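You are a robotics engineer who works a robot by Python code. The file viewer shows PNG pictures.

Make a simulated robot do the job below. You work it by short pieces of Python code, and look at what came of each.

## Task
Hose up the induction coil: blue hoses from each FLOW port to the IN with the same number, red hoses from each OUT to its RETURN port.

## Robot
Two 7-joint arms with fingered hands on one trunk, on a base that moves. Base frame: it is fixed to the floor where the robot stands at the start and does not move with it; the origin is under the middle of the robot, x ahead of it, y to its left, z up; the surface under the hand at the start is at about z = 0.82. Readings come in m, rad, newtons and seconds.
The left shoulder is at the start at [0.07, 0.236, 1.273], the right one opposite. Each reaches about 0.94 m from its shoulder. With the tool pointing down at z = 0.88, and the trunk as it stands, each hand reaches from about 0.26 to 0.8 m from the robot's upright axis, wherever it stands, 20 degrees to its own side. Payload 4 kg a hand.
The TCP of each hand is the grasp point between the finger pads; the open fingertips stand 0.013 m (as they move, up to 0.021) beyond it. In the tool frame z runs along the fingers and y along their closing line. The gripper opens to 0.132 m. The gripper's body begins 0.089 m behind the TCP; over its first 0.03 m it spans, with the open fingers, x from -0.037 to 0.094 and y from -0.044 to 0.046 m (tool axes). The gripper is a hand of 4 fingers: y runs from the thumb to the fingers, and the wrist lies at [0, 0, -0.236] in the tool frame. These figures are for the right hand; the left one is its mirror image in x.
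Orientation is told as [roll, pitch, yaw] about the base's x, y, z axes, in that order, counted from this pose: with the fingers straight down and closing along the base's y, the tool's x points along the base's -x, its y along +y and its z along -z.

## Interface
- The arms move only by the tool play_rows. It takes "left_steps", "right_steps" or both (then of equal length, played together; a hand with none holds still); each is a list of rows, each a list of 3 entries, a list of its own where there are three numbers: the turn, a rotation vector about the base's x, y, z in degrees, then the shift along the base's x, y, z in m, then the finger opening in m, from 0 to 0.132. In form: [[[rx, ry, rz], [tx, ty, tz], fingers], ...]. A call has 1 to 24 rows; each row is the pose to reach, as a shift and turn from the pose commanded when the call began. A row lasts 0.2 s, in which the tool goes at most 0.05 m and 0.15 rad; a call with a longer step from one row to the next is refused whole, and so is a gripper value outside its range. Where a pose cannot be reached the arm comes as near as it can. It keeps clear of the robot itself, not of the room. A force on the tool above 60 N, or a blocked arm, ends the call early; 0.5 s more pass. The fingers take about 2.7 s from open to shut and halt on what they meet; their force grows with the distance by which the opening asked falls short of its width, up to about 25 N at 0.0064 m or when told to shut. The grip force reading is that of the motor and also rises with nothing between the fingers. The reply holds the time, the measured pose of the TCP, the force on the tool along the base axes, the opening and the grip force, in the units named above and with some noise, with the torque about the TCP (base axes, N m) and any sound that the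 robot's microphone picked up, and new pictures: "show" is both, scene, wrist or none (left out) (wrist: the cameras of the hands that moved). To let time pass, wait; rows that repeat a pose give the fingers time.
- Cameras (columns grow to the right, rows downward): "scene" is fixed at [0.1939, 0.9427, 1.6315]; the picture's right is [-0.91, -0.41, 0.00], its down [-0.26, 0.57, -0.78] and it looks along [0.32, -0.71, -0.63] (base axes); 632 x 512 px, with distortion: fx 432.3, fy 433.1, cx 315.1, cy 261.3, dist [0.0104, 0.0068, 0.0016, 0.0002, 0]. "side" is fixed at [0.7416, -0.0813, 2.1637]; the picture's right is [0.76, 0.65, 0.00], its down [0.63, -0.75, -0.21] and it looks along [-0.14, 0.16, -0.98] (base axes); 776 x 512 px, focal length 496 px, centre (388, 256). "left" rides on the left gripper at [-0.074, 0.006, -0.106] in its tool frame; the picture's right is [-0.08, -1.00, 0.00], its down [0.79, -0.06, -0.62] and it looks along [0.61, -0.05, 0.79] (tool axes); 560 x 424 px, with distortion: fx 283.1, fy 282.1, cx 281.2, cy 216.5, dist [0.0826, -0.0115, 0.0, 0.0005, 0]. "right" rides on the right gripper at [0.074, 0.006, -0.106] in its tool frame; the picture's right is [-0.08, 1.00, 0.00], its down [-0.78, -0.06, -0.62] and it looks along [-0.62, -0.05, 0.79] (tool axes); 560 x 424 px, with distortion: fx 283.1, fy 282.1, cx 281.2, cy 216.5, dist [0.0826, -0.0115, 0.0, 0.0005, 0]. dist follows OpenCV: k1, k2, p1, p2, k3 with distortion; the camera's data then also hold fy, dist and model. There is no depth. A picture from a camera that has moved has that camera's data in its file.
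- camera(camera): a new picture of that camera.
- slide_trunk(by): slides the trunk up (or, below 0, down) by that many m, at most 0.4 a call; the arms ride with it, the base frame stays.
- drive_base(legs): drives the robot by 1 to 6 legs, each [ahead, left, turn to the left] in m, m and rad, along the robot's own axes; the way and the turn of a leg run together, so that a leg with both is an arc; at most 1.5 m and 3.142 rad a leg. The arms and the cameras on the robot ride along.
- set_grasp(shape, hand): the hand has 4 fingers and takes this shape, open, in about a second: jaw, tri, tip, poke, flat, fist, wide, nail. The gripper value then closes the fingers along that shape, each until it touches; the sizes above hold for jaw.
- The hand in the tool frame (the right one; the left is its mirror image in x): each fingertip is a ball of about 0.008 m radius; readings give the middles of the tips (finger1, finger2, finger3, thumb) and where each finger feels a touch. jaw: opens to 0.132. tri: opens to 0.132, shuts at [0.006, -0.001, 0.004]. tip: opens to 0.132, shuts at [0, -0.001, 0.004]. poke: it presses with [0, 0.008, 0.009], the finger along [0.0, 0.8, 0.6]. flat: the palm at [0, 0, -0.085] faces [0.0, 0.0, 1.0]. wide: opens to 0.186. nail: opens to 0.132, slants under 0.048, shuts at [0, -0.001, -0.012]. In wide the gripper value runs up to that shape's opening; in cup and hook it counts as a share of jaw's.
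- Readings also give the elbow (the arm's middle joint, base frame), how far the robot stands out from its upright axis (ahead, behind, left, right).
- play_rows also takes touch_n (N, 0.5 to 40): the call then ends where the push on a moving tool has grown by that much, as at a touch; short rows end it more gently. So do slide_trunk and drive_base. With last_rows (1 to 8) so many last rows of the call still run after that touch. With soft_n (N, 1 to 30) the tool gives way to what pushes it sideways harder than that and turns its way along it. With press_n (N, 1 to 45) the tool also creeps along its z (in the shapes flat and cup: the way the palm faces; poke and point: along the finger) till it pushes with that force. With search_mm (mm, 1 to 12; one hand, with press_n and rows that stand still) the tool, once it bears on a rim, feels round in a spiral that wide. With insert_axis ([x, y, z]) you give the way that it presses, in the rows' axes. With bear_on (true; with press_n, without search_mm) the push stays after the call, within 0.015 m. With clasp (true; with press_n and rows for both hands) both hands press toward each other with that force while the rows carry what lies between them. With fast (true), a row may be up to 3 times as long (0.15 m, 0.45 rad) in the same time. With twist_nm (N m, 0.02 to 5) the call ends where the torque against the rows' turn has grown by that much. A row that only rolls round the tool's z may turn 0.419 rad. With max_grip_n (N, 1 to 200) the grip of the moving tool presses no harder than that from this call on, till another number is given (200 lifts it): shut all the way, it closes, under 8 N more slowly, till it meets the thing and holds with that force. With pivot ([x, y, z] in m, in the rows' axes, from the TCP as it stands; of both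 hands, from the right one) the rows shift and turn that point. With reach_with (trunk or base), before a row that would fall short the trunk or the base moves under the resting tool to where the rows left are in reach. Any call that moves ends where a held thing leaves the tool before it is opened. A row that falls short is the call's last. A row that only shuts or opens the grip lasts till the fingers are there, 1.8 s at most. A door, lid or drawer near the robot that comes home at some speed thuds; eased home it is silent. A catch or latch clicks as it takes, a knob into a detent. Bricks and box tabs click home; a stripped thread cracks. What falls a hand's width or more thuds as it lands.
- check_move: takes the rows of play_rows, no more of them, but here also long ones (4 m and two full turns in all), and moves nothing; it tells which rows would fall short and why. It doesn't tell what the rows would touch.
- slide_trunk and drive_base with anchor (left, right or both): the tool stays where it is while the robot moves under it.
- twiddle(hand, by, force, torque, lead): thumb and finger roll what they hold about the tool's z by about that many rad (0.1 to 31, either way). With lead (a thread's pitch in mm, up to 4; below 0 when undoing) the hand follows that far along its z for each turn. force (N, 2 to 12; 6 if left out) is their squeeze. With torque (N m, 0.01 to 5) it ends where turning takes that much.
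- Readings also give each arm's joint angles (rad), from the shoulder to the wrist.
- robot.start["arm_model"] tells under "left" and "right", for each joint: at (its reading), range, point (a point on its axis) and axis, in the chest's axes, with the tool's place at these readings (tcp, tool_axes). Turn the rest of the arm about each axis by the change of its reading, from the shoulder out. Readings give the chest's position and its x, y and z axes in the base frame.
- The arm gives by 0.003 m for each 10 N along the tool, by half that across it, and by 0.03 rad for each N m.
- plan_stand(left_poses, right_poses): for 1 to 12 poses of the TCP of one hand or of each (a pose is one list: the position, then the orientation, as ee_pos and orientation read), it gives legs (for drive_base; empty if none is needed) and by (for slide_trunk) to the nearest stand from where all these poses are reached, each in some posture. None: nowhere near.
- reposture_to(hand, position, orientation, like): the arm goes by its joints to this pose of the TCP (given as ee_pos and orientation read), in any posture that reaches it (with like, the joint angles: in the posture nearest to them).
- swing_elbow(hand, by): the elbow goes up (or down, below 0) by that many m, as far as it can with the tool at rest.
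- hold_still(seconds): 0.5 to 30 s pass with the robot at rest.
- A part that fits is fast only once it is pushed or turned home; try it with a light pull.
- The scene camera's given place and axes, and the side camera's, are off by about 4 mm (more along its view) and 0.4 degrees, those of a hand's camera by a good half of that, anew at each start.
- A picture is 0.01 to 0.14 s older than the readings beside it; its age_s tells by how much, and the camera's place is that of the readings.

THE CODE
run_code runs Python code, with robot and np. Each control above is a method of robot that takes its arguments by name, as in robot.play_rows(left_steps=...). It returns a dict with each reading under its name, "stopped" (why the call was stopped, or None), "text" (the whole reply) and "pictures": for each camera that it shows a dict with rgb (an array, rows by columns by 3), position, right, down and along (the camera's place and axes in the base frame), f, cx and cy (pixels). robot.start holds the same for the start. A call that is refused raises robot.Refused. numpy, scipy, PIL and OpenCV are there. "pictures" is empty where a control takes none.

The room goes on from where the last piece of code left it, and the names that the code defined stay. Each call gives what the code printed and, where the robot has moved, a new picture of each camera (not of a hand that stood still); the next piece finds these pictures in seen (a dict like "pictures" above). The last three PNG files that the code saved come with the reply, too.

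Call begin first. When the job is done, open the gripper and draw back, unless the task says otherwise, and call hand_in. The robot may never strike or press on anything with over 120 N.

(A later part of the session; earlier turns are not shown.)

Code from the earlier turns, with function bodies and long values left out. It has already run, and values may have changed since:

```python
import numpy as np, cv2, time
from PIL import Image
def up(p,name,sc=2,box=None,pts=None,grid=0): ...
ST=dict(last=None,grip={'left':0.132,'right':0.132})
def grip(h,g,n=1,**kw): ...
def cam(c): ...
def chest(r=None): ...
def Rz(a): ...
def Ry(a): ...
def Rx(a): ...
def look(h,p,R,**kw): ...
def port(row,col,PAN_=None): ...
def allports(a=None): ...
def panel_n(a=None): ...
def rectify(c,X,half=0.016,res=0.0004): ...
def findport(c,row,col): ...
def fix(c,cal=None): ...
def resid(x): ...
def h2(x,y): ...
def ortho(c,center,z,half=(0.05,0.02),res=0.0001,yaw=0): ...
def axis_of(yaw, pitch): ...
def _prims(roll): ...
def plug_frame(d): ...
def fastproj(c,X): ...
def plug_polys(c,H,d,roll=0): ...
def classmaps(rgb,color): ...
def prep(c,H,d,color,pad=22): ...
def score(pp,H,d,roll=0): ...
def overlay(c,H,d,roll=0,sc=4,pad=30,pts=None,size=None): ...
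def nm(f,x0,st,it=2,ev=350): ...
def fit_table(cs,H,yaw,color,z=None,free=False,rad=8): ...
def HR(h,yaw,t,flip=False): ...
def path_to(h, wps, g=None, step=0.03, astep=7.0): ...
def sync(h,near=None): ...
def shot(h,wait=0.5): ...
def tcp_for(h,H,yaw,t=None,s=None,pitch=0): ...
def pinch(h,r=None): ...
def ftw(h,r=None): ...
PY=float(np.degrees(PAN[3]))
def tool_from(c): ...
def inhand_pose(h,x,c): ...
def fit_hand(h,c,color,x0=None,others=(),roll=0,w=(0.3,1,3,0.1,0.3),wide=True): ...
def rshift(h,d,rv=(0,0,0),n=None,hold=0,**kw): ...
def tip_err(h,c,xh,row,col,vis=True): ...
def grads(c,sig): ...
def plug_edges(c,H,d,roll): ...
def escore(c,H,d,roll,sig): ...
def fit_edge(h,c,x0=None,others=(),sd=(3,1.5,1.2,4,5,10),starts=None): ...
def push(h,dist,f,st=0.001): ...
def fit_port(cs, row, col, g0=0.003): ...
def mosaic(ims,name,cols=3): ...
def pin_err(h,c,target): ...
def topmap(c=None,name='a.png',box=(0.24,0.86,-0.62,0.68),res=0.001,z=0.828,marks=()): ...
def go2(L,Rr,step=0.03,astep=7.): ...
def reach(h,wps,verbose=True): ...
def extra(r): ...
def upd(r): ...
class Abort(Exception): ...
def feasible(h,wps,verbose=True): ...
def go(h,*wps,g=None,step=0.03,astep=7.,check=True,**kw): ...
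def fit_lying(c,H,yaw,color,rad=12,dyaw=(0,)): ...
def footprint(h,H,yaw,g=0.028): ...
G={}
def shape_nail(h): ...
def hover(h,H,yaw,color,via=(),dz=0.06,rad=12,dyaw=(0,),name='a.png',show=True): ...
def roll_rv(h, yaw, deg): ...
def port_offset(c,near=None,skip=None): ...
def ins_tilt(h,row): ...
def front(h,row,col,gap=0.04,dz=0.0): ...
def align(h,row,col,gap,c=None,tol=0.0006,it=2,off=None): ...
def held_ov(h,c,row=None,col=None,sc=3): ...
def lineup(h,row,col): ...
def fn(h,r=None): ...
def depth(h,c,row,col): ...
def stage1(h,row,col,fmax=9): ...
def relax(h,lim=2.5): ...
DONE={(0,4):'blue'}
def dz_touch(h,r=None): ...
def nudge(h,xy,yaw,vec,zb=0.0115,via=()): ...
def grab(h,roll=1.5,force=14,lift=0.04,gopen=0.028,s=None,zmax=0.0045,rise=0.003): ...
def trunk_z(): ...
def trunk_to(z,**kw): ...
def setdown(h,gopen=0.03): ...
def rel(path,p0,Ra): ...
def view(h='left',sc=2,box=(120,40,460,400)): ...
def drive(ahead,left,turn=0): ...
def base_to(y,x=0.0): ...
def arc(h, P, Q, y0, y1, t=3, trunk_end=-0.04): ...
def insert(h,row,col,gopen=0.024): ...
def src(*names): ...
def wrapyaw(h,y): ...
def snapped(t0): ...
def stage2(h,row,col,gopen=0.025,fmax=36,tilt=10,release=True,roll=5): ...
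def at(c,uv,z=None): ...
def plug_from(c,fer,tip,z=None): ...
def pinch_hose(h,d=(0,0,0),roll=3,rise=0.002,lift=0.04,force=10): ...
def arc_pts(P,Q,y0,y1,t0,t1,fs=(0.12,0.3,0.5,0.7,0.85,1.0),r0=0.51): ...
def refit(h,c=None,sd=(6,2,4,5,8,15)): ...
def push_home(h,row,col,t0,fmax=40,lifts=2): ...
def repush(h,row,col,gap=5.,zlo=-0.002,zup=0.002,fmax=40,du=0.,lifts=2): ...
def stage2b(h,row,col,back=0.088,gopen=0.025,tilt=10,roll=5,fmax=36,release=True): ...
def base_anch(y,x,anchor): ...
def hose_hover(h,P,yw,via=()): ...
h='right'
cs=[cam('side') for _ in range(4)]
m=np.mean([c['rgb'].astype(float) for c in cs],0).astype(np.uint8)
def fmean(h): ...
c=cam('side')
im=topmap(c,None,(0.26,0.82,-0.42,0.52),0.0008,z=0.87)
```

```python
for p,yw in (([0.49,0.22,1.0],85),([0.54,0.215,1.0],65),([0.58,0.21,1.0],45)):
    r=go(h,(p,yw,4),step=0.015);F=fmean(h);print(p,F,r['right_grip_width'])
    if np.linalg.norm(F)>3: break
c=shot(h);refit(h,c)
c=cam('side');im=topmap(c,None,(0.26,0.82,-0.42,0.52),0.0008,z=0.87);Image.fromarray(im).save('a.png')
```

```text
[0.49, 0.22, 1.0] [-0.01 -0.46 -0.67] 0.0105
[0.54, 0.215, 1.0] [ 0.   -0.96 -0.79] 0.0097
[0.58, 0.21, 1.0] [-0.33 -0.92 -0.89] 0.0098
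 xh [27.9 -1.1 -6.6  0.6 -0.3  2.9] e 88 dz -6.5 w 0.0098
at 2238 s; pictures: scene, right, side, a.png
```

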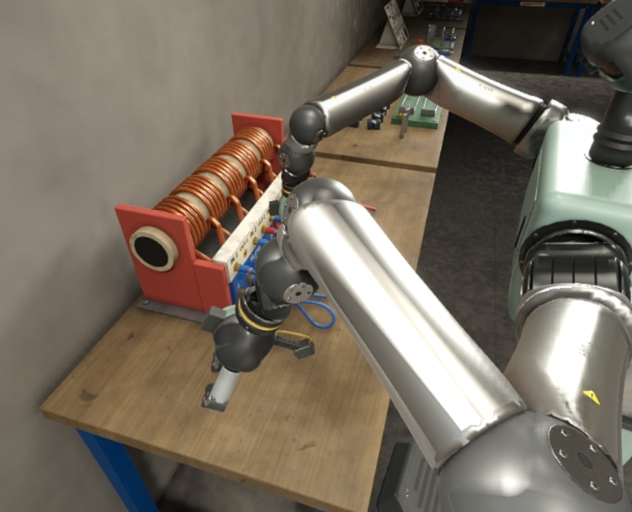

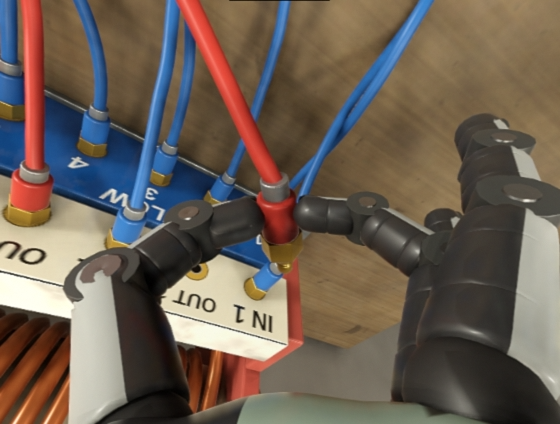

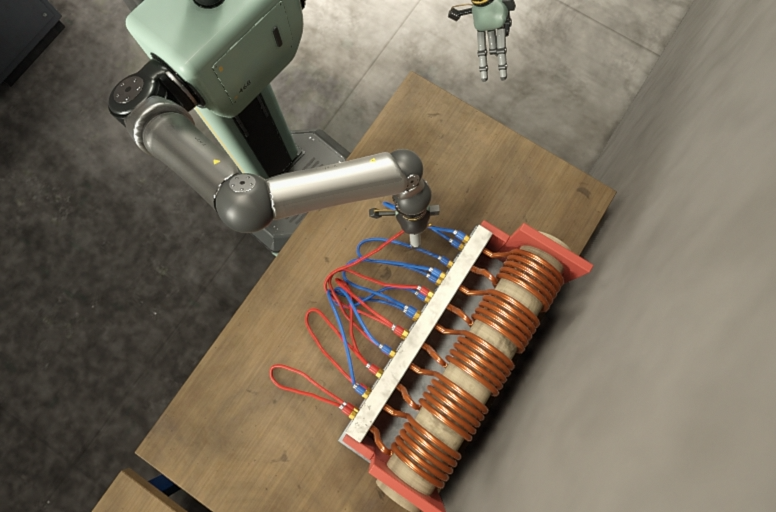

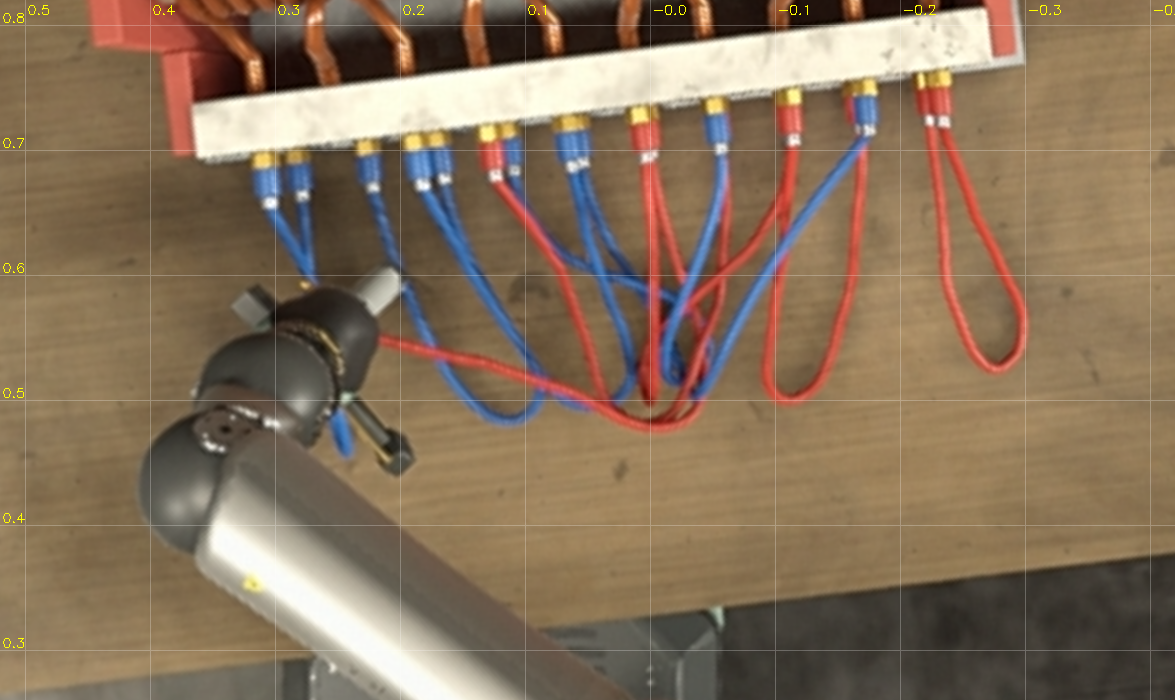

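```python
fr=front(h,1,1,0.03,0.025);print(fr,feasible(h,[fr,front(h,1,1,-0.016,0)]))
for wp in (([0.60,0.208,0.995],25,6),fr):
    r=go(h,wp,step=0.012,astep=5);F=fmean(h);print(wp,F,r['right_grip_width'])
    if np.linalg.norm(F)>3.5: break
c=shot(h);refit(h,c);Image.fromarray(c['rgb']).resize((1120,848),Image.BICUBIC).save('b.png')
print(ST['last']['right_joint angles'])
c=cam('side');im=topmap(c,None,(0.26,0.82,-0.42,0.52),0.0008,z=0.87);Image.fromarray(im).save('a.png')
```

```text
(array([0.6334, 0.2185, 0.9747]), np.float64(6.204180111092555), 2.783386231754828) True
([0.6, 0.208, 0.995], 25, 6) [-0.31 -0.39 -0.7 ] 0.0098
(array([0.6334, 0.2185, 0.9747]), np.float64(6.204180111092555), 2.783386231754828) [-0.74 -1.   -0.9 ] 0.0098
 xh [27.9 -1.1 -6.3  1.2 -0.2  2.6] e 90 dz -6.2 w 0.0098
[1.827, -0.059, -2.039, 0.962, -1.285, 0.436, 0.927]
at 2243 s; pictures: scene, right, side, b.png, a.png
```

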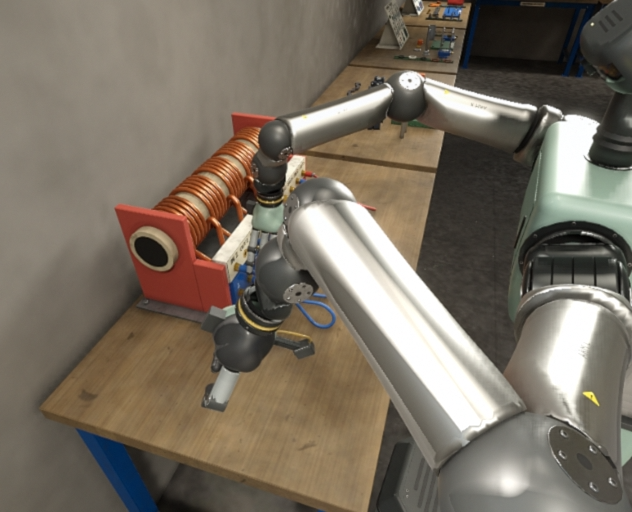

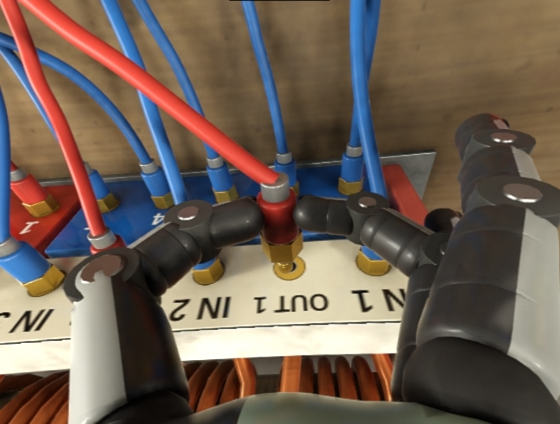

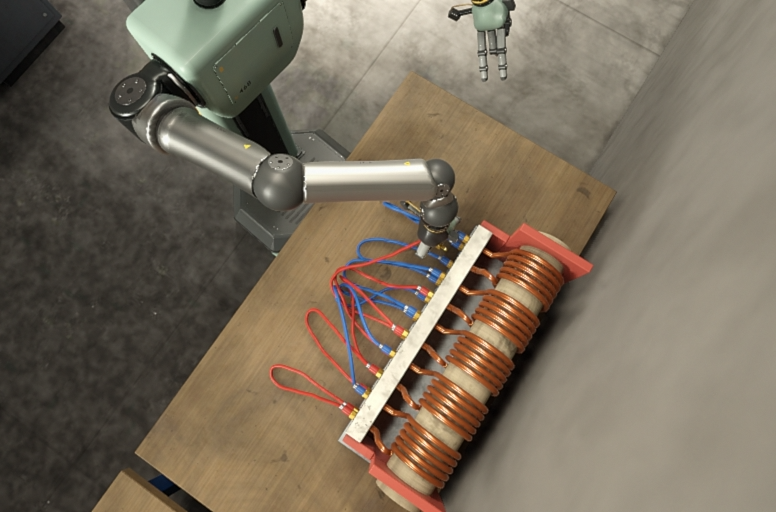

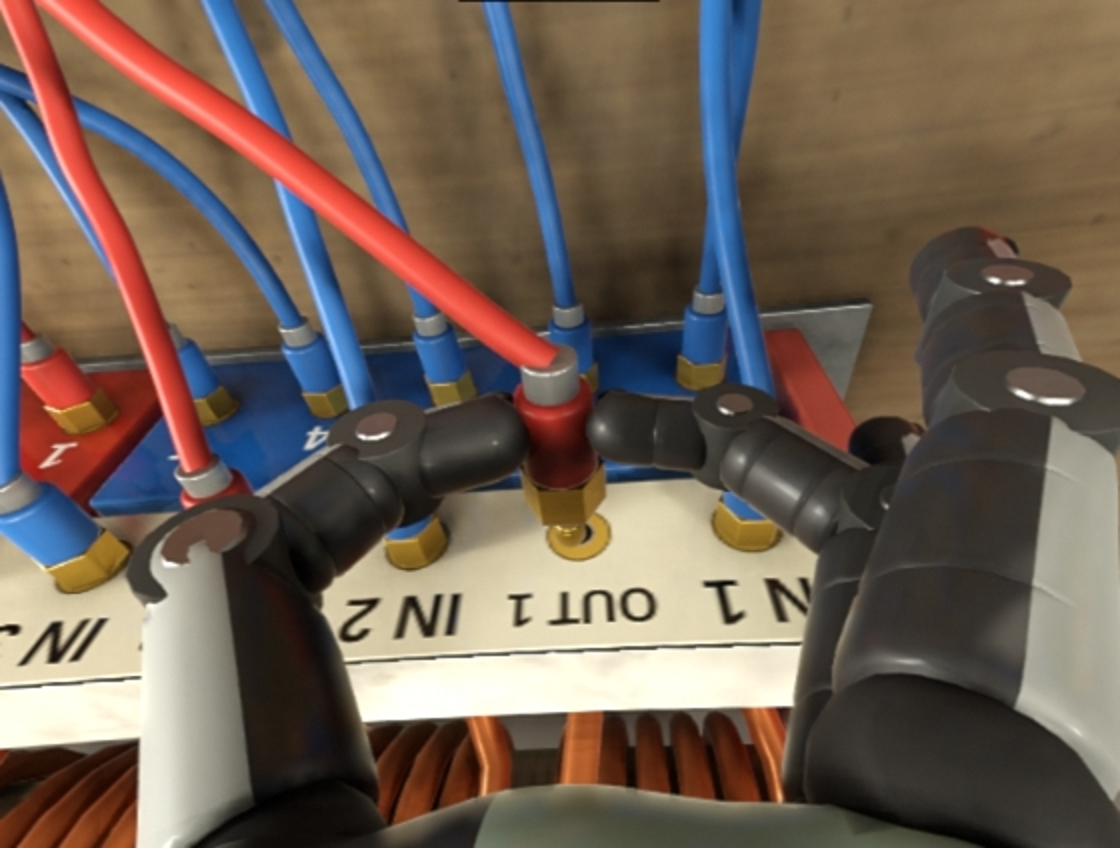

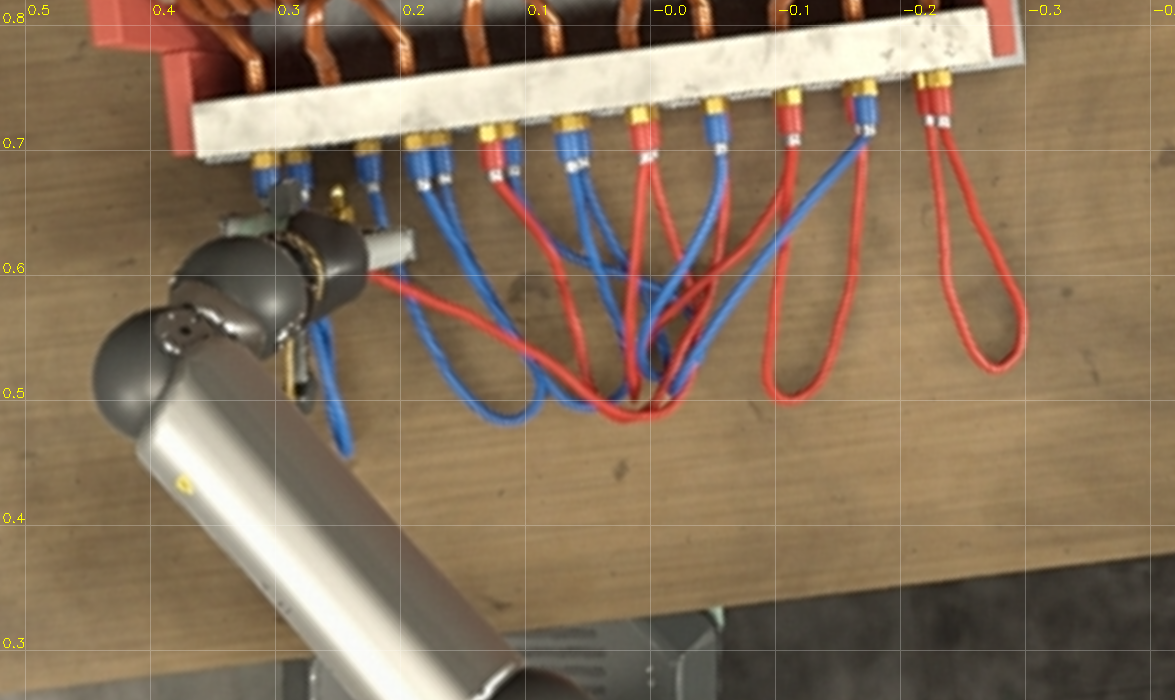

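```python
lineup(h,1,1);print(fmean(h))
stage1(h,1,1)
print(ST['last'].get('right_touch'))
mosaic(G[h]['ims'],'b.png',4)
c=shot(h);Image.fromarray(c['rgb']).resize((1120,848),Image.BICUBIC).save('a.png')
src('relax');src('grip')
```

```text
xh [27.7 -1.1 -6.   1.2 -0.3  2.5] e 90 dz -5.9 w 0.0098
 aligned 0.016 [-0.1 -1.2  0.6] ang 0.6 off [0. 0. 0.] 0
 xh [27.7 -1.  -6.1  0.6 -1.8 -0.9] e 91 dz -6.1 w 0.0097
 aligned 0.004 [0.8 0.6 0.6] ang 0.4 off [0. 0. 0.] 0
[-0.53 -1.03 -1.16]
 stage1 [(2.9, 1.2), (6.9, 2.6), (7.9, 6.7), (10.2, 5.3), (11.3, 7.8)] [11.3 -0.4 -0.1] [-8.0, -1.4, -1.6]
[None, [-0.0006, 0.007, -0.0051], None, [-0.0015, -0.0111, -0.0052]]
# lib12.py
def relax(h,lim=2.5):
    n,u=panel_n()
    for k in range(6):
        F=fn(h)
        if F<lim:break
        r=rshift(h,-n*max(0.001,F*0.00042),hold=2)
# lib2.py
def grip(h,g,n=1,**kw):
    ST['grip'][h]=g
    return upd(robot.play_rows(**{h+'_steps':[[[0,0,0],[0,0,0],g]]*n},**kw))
at 2256 s; pictures: scene, right, side, b.png, a.png
```

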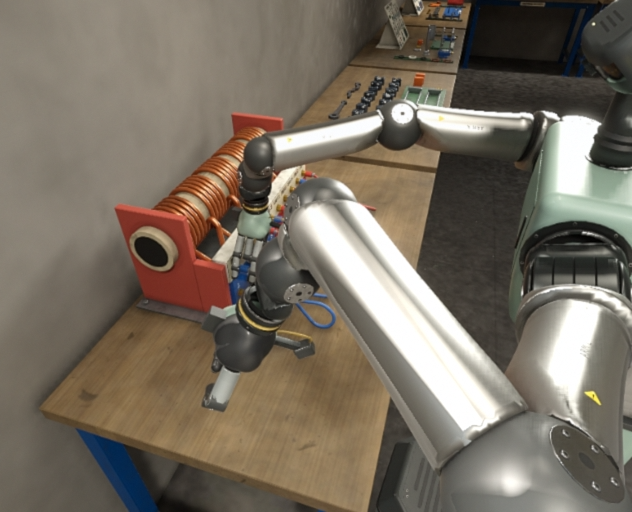

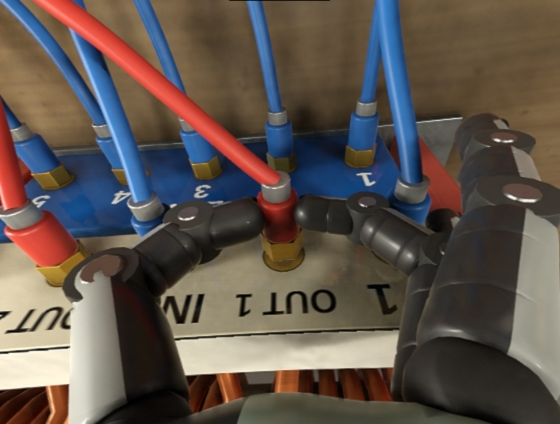

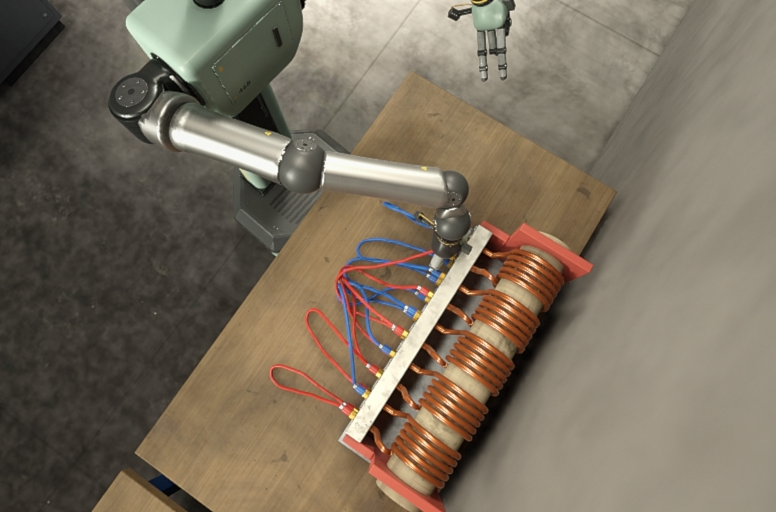

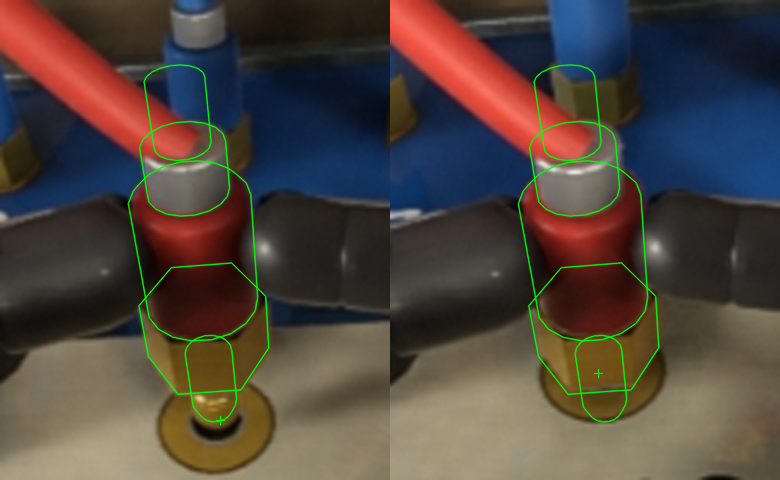

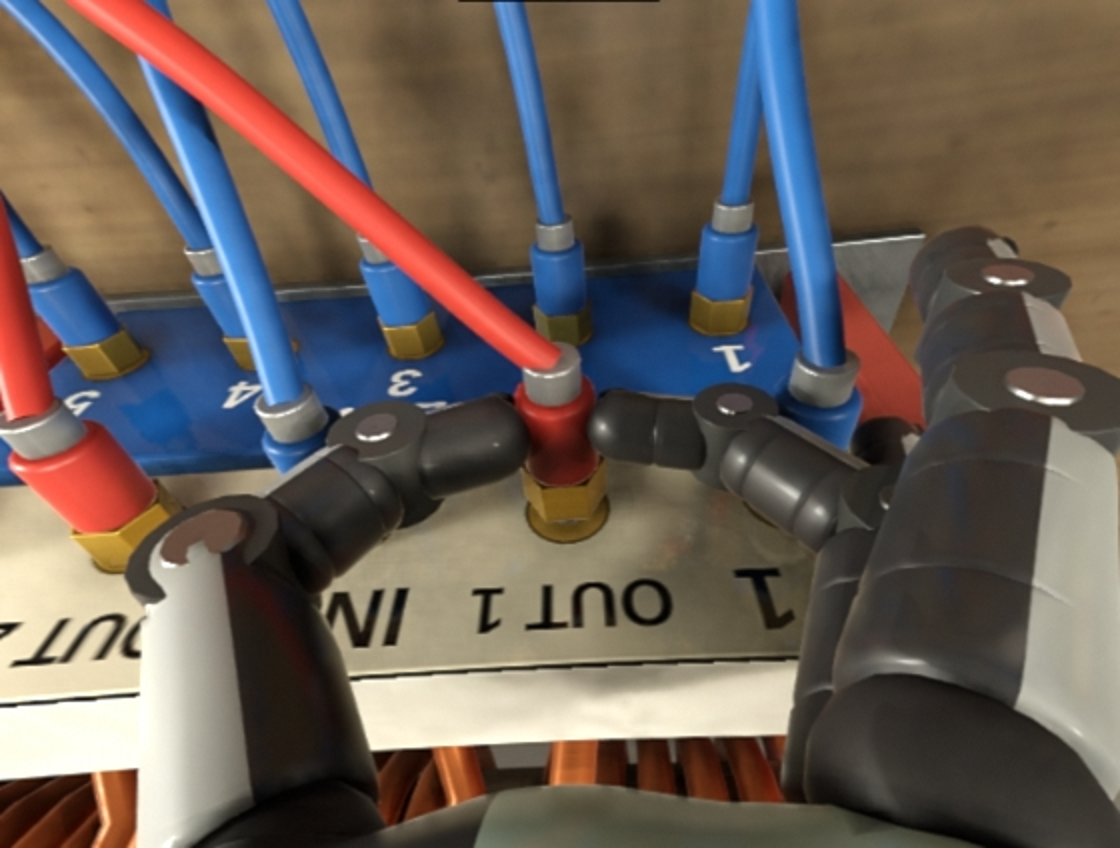

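```python
print(ST['last']['right_joint angles'])
relax(h,4)
ims=[]
for g in (0.017,0.022):
    r=grip(h,g,2);extra(r)
    r=upd(robot.hold_still(seconds=1.0));extra(r)
    c=shot(h);o=fit_port([c],1,1)[0];print(g,r['right_grip_width'],r.get('right_touch'),r.get('right_mean force'),'gap,yaw,pitch',np.round(o[0][:3],1))
    ims.append(up(c,None,4,(215,150,345,310)))
    if o[0][0]>11: break
mosaic(ims,'b.png',4)
```

```text
[1.731, -0.229, -2.213, 0.592, -1.227, 0.595, 0.784]
0.017 0.0176 [None, None, None, [-0.0056, -0.0125, -0.0034]] [-0.28, -1.79, -0.65] gap,yaw,pitch [ 4.3 -0.9  4.6]
0.022 0.0223 None [0.04, -0.29, -0.23] gap,yaw,pitch [4.2 3.7 5.7]
at 2263 s; pictures: scene, right, side, b.png
```

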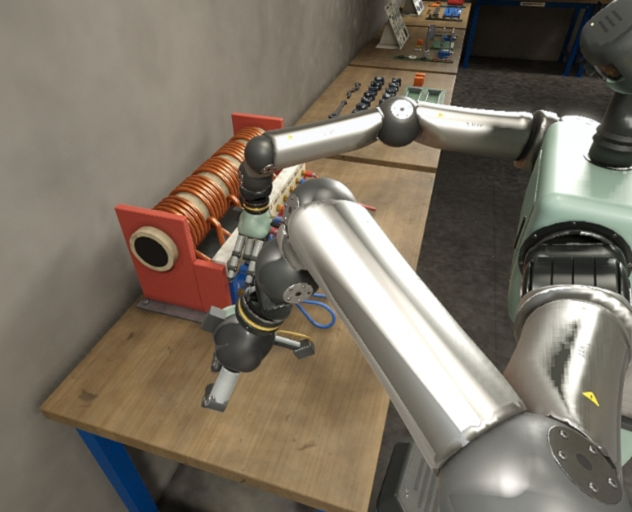

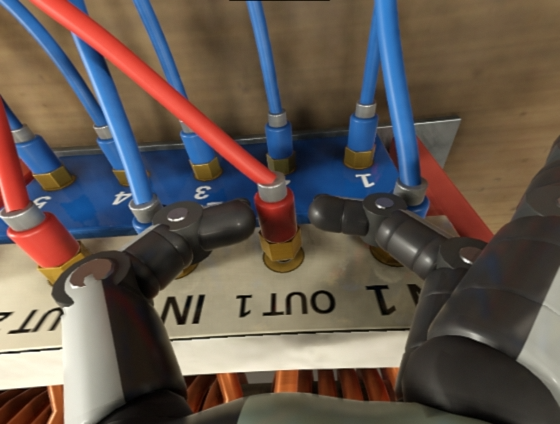

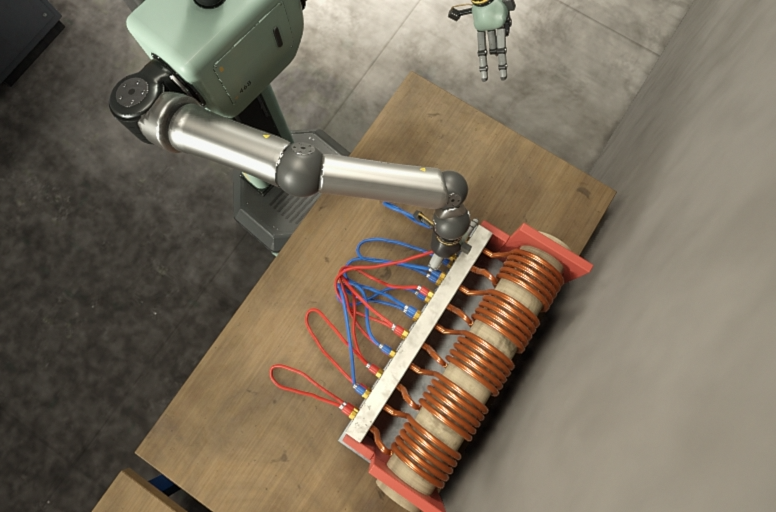

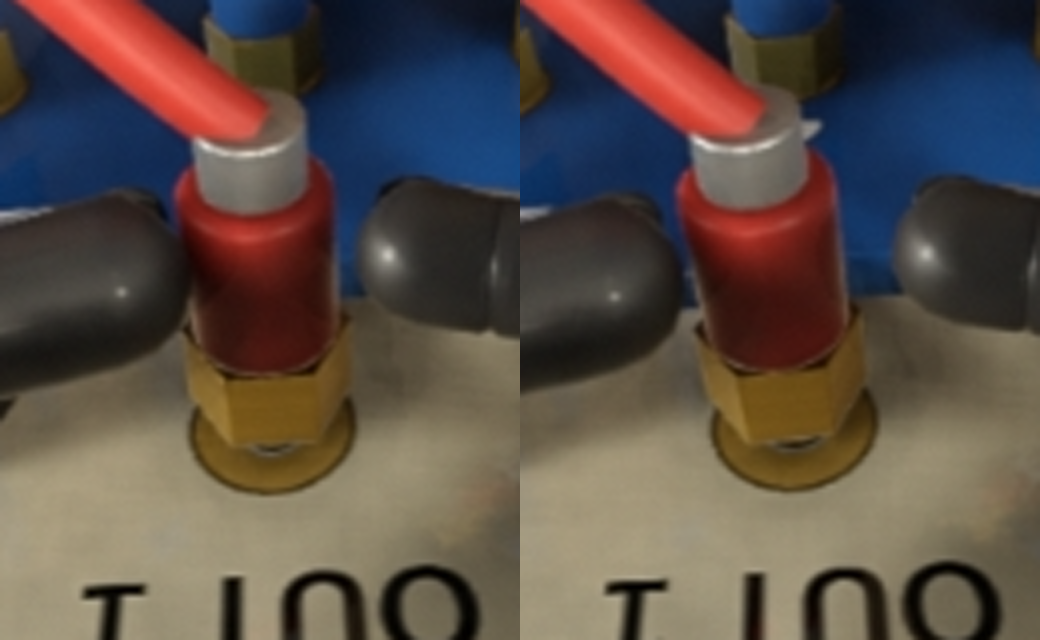

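```python
c0=shot(h,0);r=upd(robot.hold_still(seconds=3.0));c1=shot(h,0)
mosaic([up(c0,None,5,(235,160,325,290)),up(c1,None,5,(235,160,325,290))],'b.png',4)
a=cv2.cvtColor(c0['rgb'],cv2.COLOR_RGB2GRAY).astype(np.float32);b=cv2.cvtColor(c1['rgb'],cv2.COLOR_RGB2GRAY).astype(np.float32)
print(cv2.phaseCorrelate(a[170:255,255:305],b[170:255,255:305]),cv2.phaseCorrelate(a[280:330,220:340],b[280:330,220:340]))
print(panel_n())
```

```text
((0.006662697892881653, -0.04133851018075774), 1.0036533177693685) ((0.007637452237545972, -0.010628042779242008), 0.9701663688023885)
(array([0.9929, 0.1187, 0.    ]), array([ 0.1187, -0.9929,  0.    ]))
at 2266 s; pictures: scene, side, b.png
```

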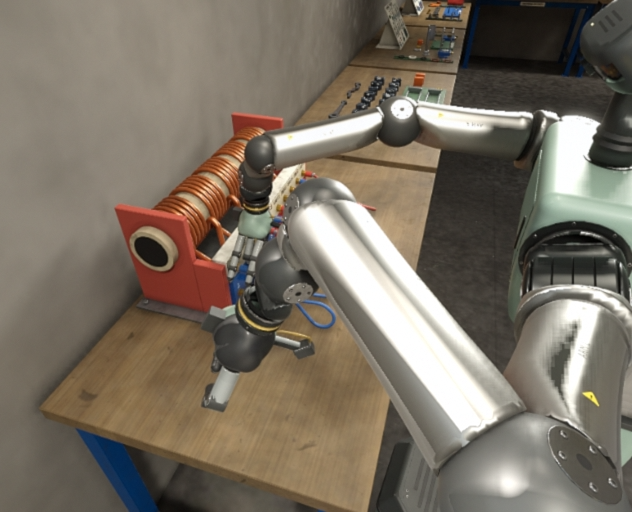

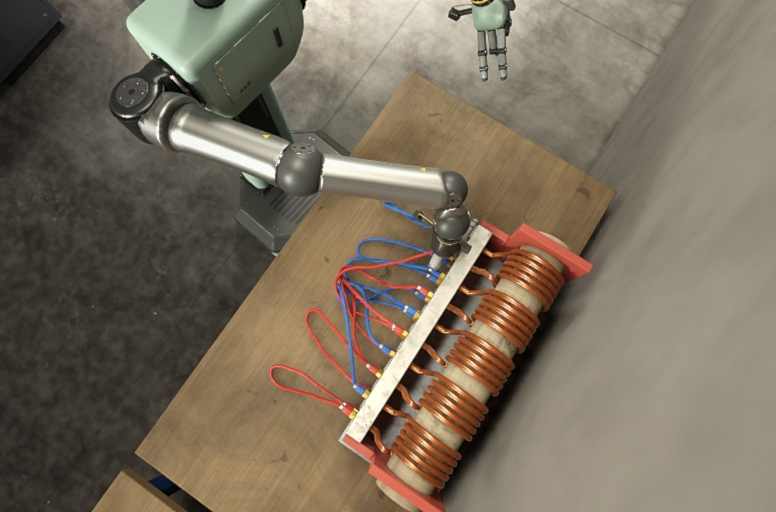

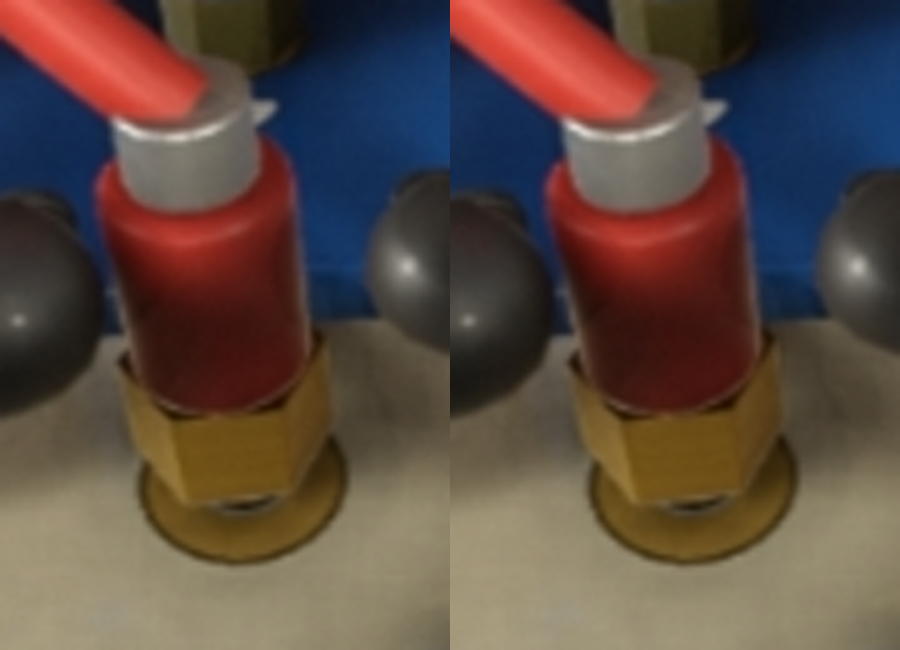

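```python
n,u=panel_n()
r=rshift(h,u*0.002,n=1,hold=1);extra(r)
r=grip(h,0.0255,2);extra(r)
r=rshift(h,[0,0,0.018],n=4);extra(r);print(r['right_force'])
G[h]['off']=u*0.0015
stage2b(h,1,1,release=False)
c=shot(h);Image.fromarray(c['rgb']).resize((1120,848),Image.BICUBIC).save('a.png')
```

```text
[-0.2, 0.2, 0.8]
 released: gap,yaw,pitch [-0.3  0.3 -2.2]
  > heard: snap
 push ['s58.8 u1.7 z0.6 F3/1.1/-0.3', 's56.1 u0.2 z-0.5 F7/1.5/0.2', 's53.5 u1.0 z0.7 F14/1.1/0.6', 's52.1 u-0.6 z0.4 F19/1.9/0.5', 's48.5 u0.0 z1.3 F17/1.5/-0.2']
 after: snap True gap,yaw,pitch [-0.2 -0.1  0.2]
at 2288 s; pictures: scene, right, side, b.png, a.png
```

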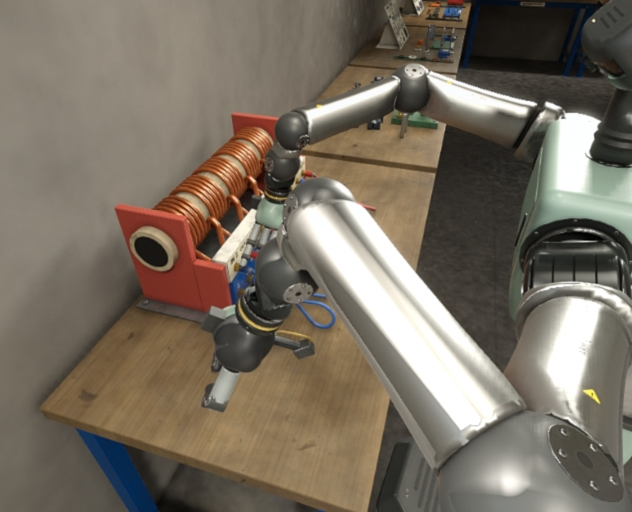

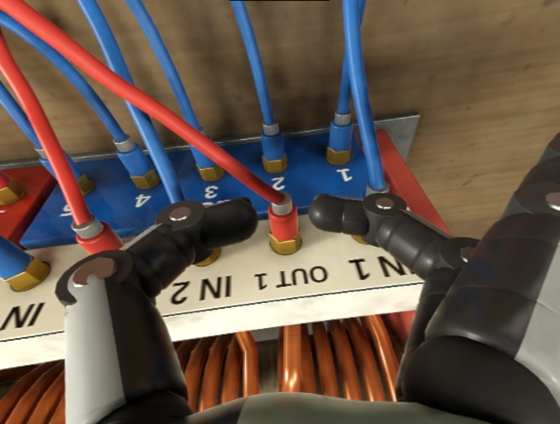

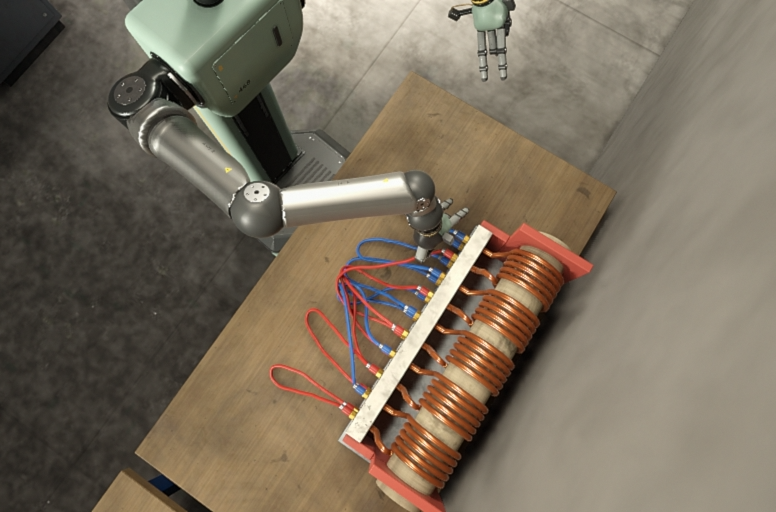

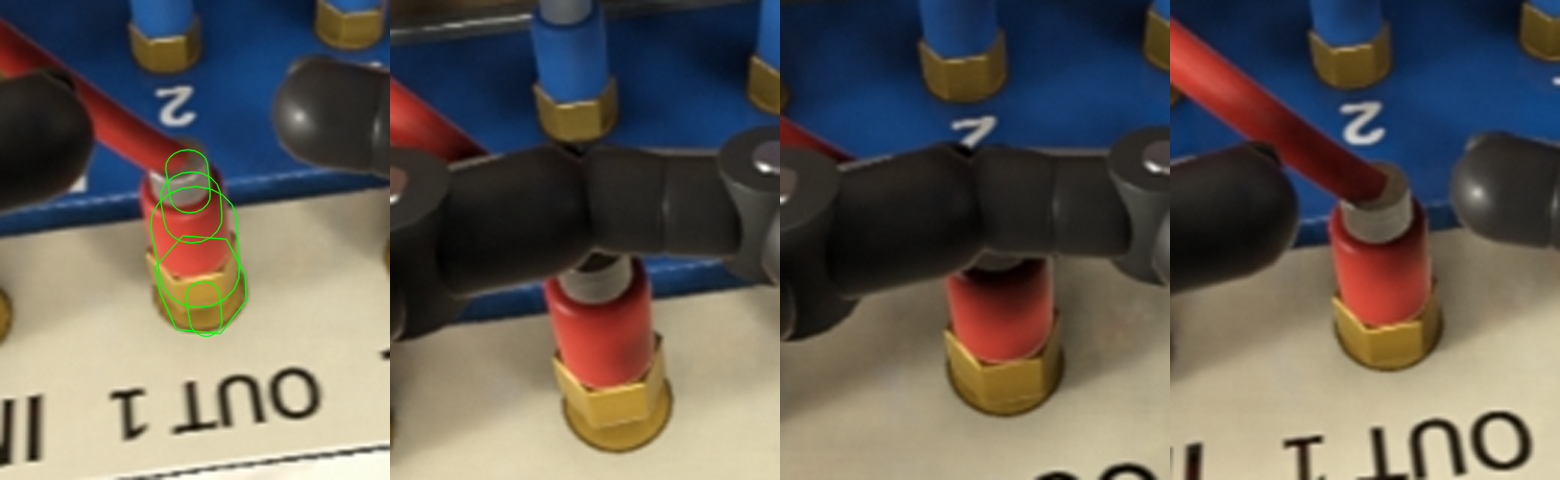

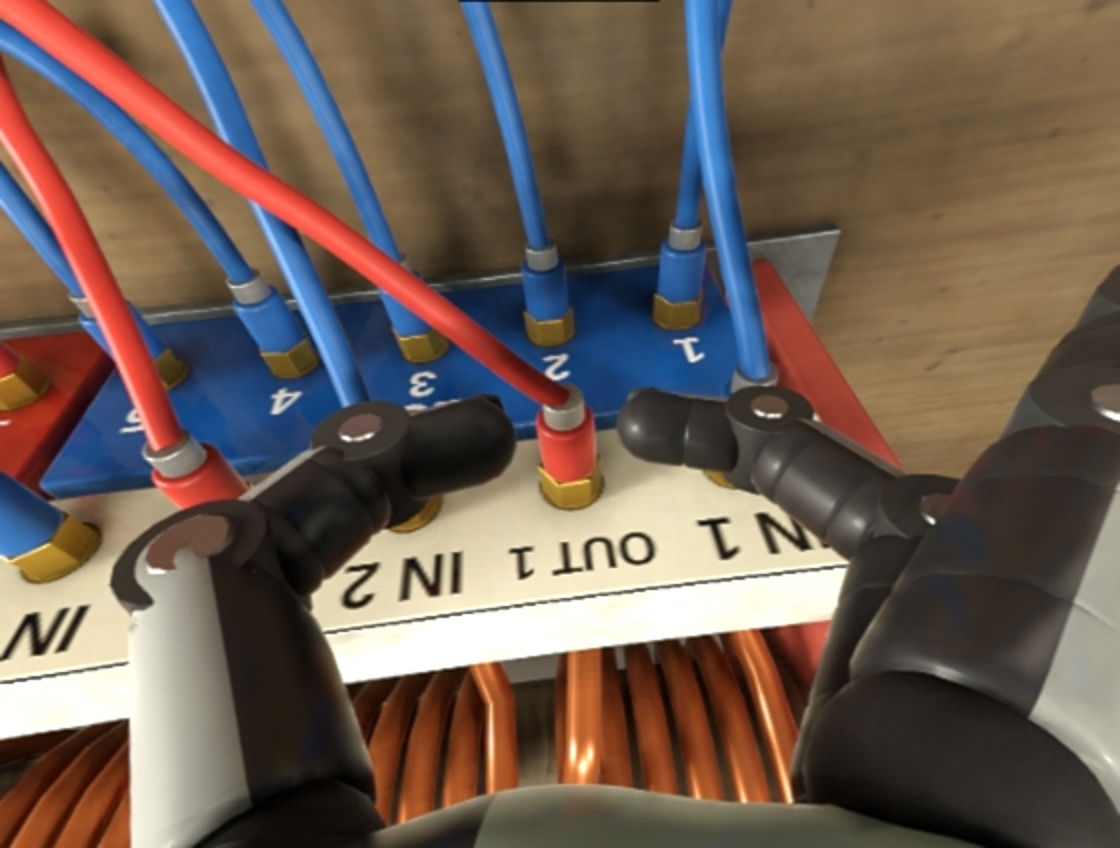

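```python
r=rshift(h,[-0.01,0,0.06]);extra(r);sync(h)
go(h,([0.62,0.19,1.07],PY,0))
r=grip(h,0.11,4);extra(r)
views=[]
for y,x in ((0.20,0.64),(0.02,0.66),(-0.15,0.68)):
    go(h,([x,y,1.04],PY,0))
    c=shot(h);views.append(c)
for nm,c in zip('abc',views): Image.fromarray(c['rgb'][:330]).resize((1400,825),Image.BICUBIC).save(nm+'.png')
print(DONE)
```

```text
{(0, 4): 'blue', (0, 5): 'red', (0, 6): 'red', (0, 3): 'blue', (0, 7): 'red', (1, 5): 'red', (1, 6): 'blue', (0, 8): 'red', (1, 7): 'red', (0, 9): 'red', (0, 2): 'blue', (1, 4): 'blue', (1, 3): 'red', (0, 1): 'blue', (1, 2): 'blue', (0, 0): 'blue', (1, 0): 'blue', (1, 8): 'blue', (1, 9): 'red', (1, 1): 'red'}
at 2300 s; pictures: scene, right, side, a.png, b.png, c.png
```

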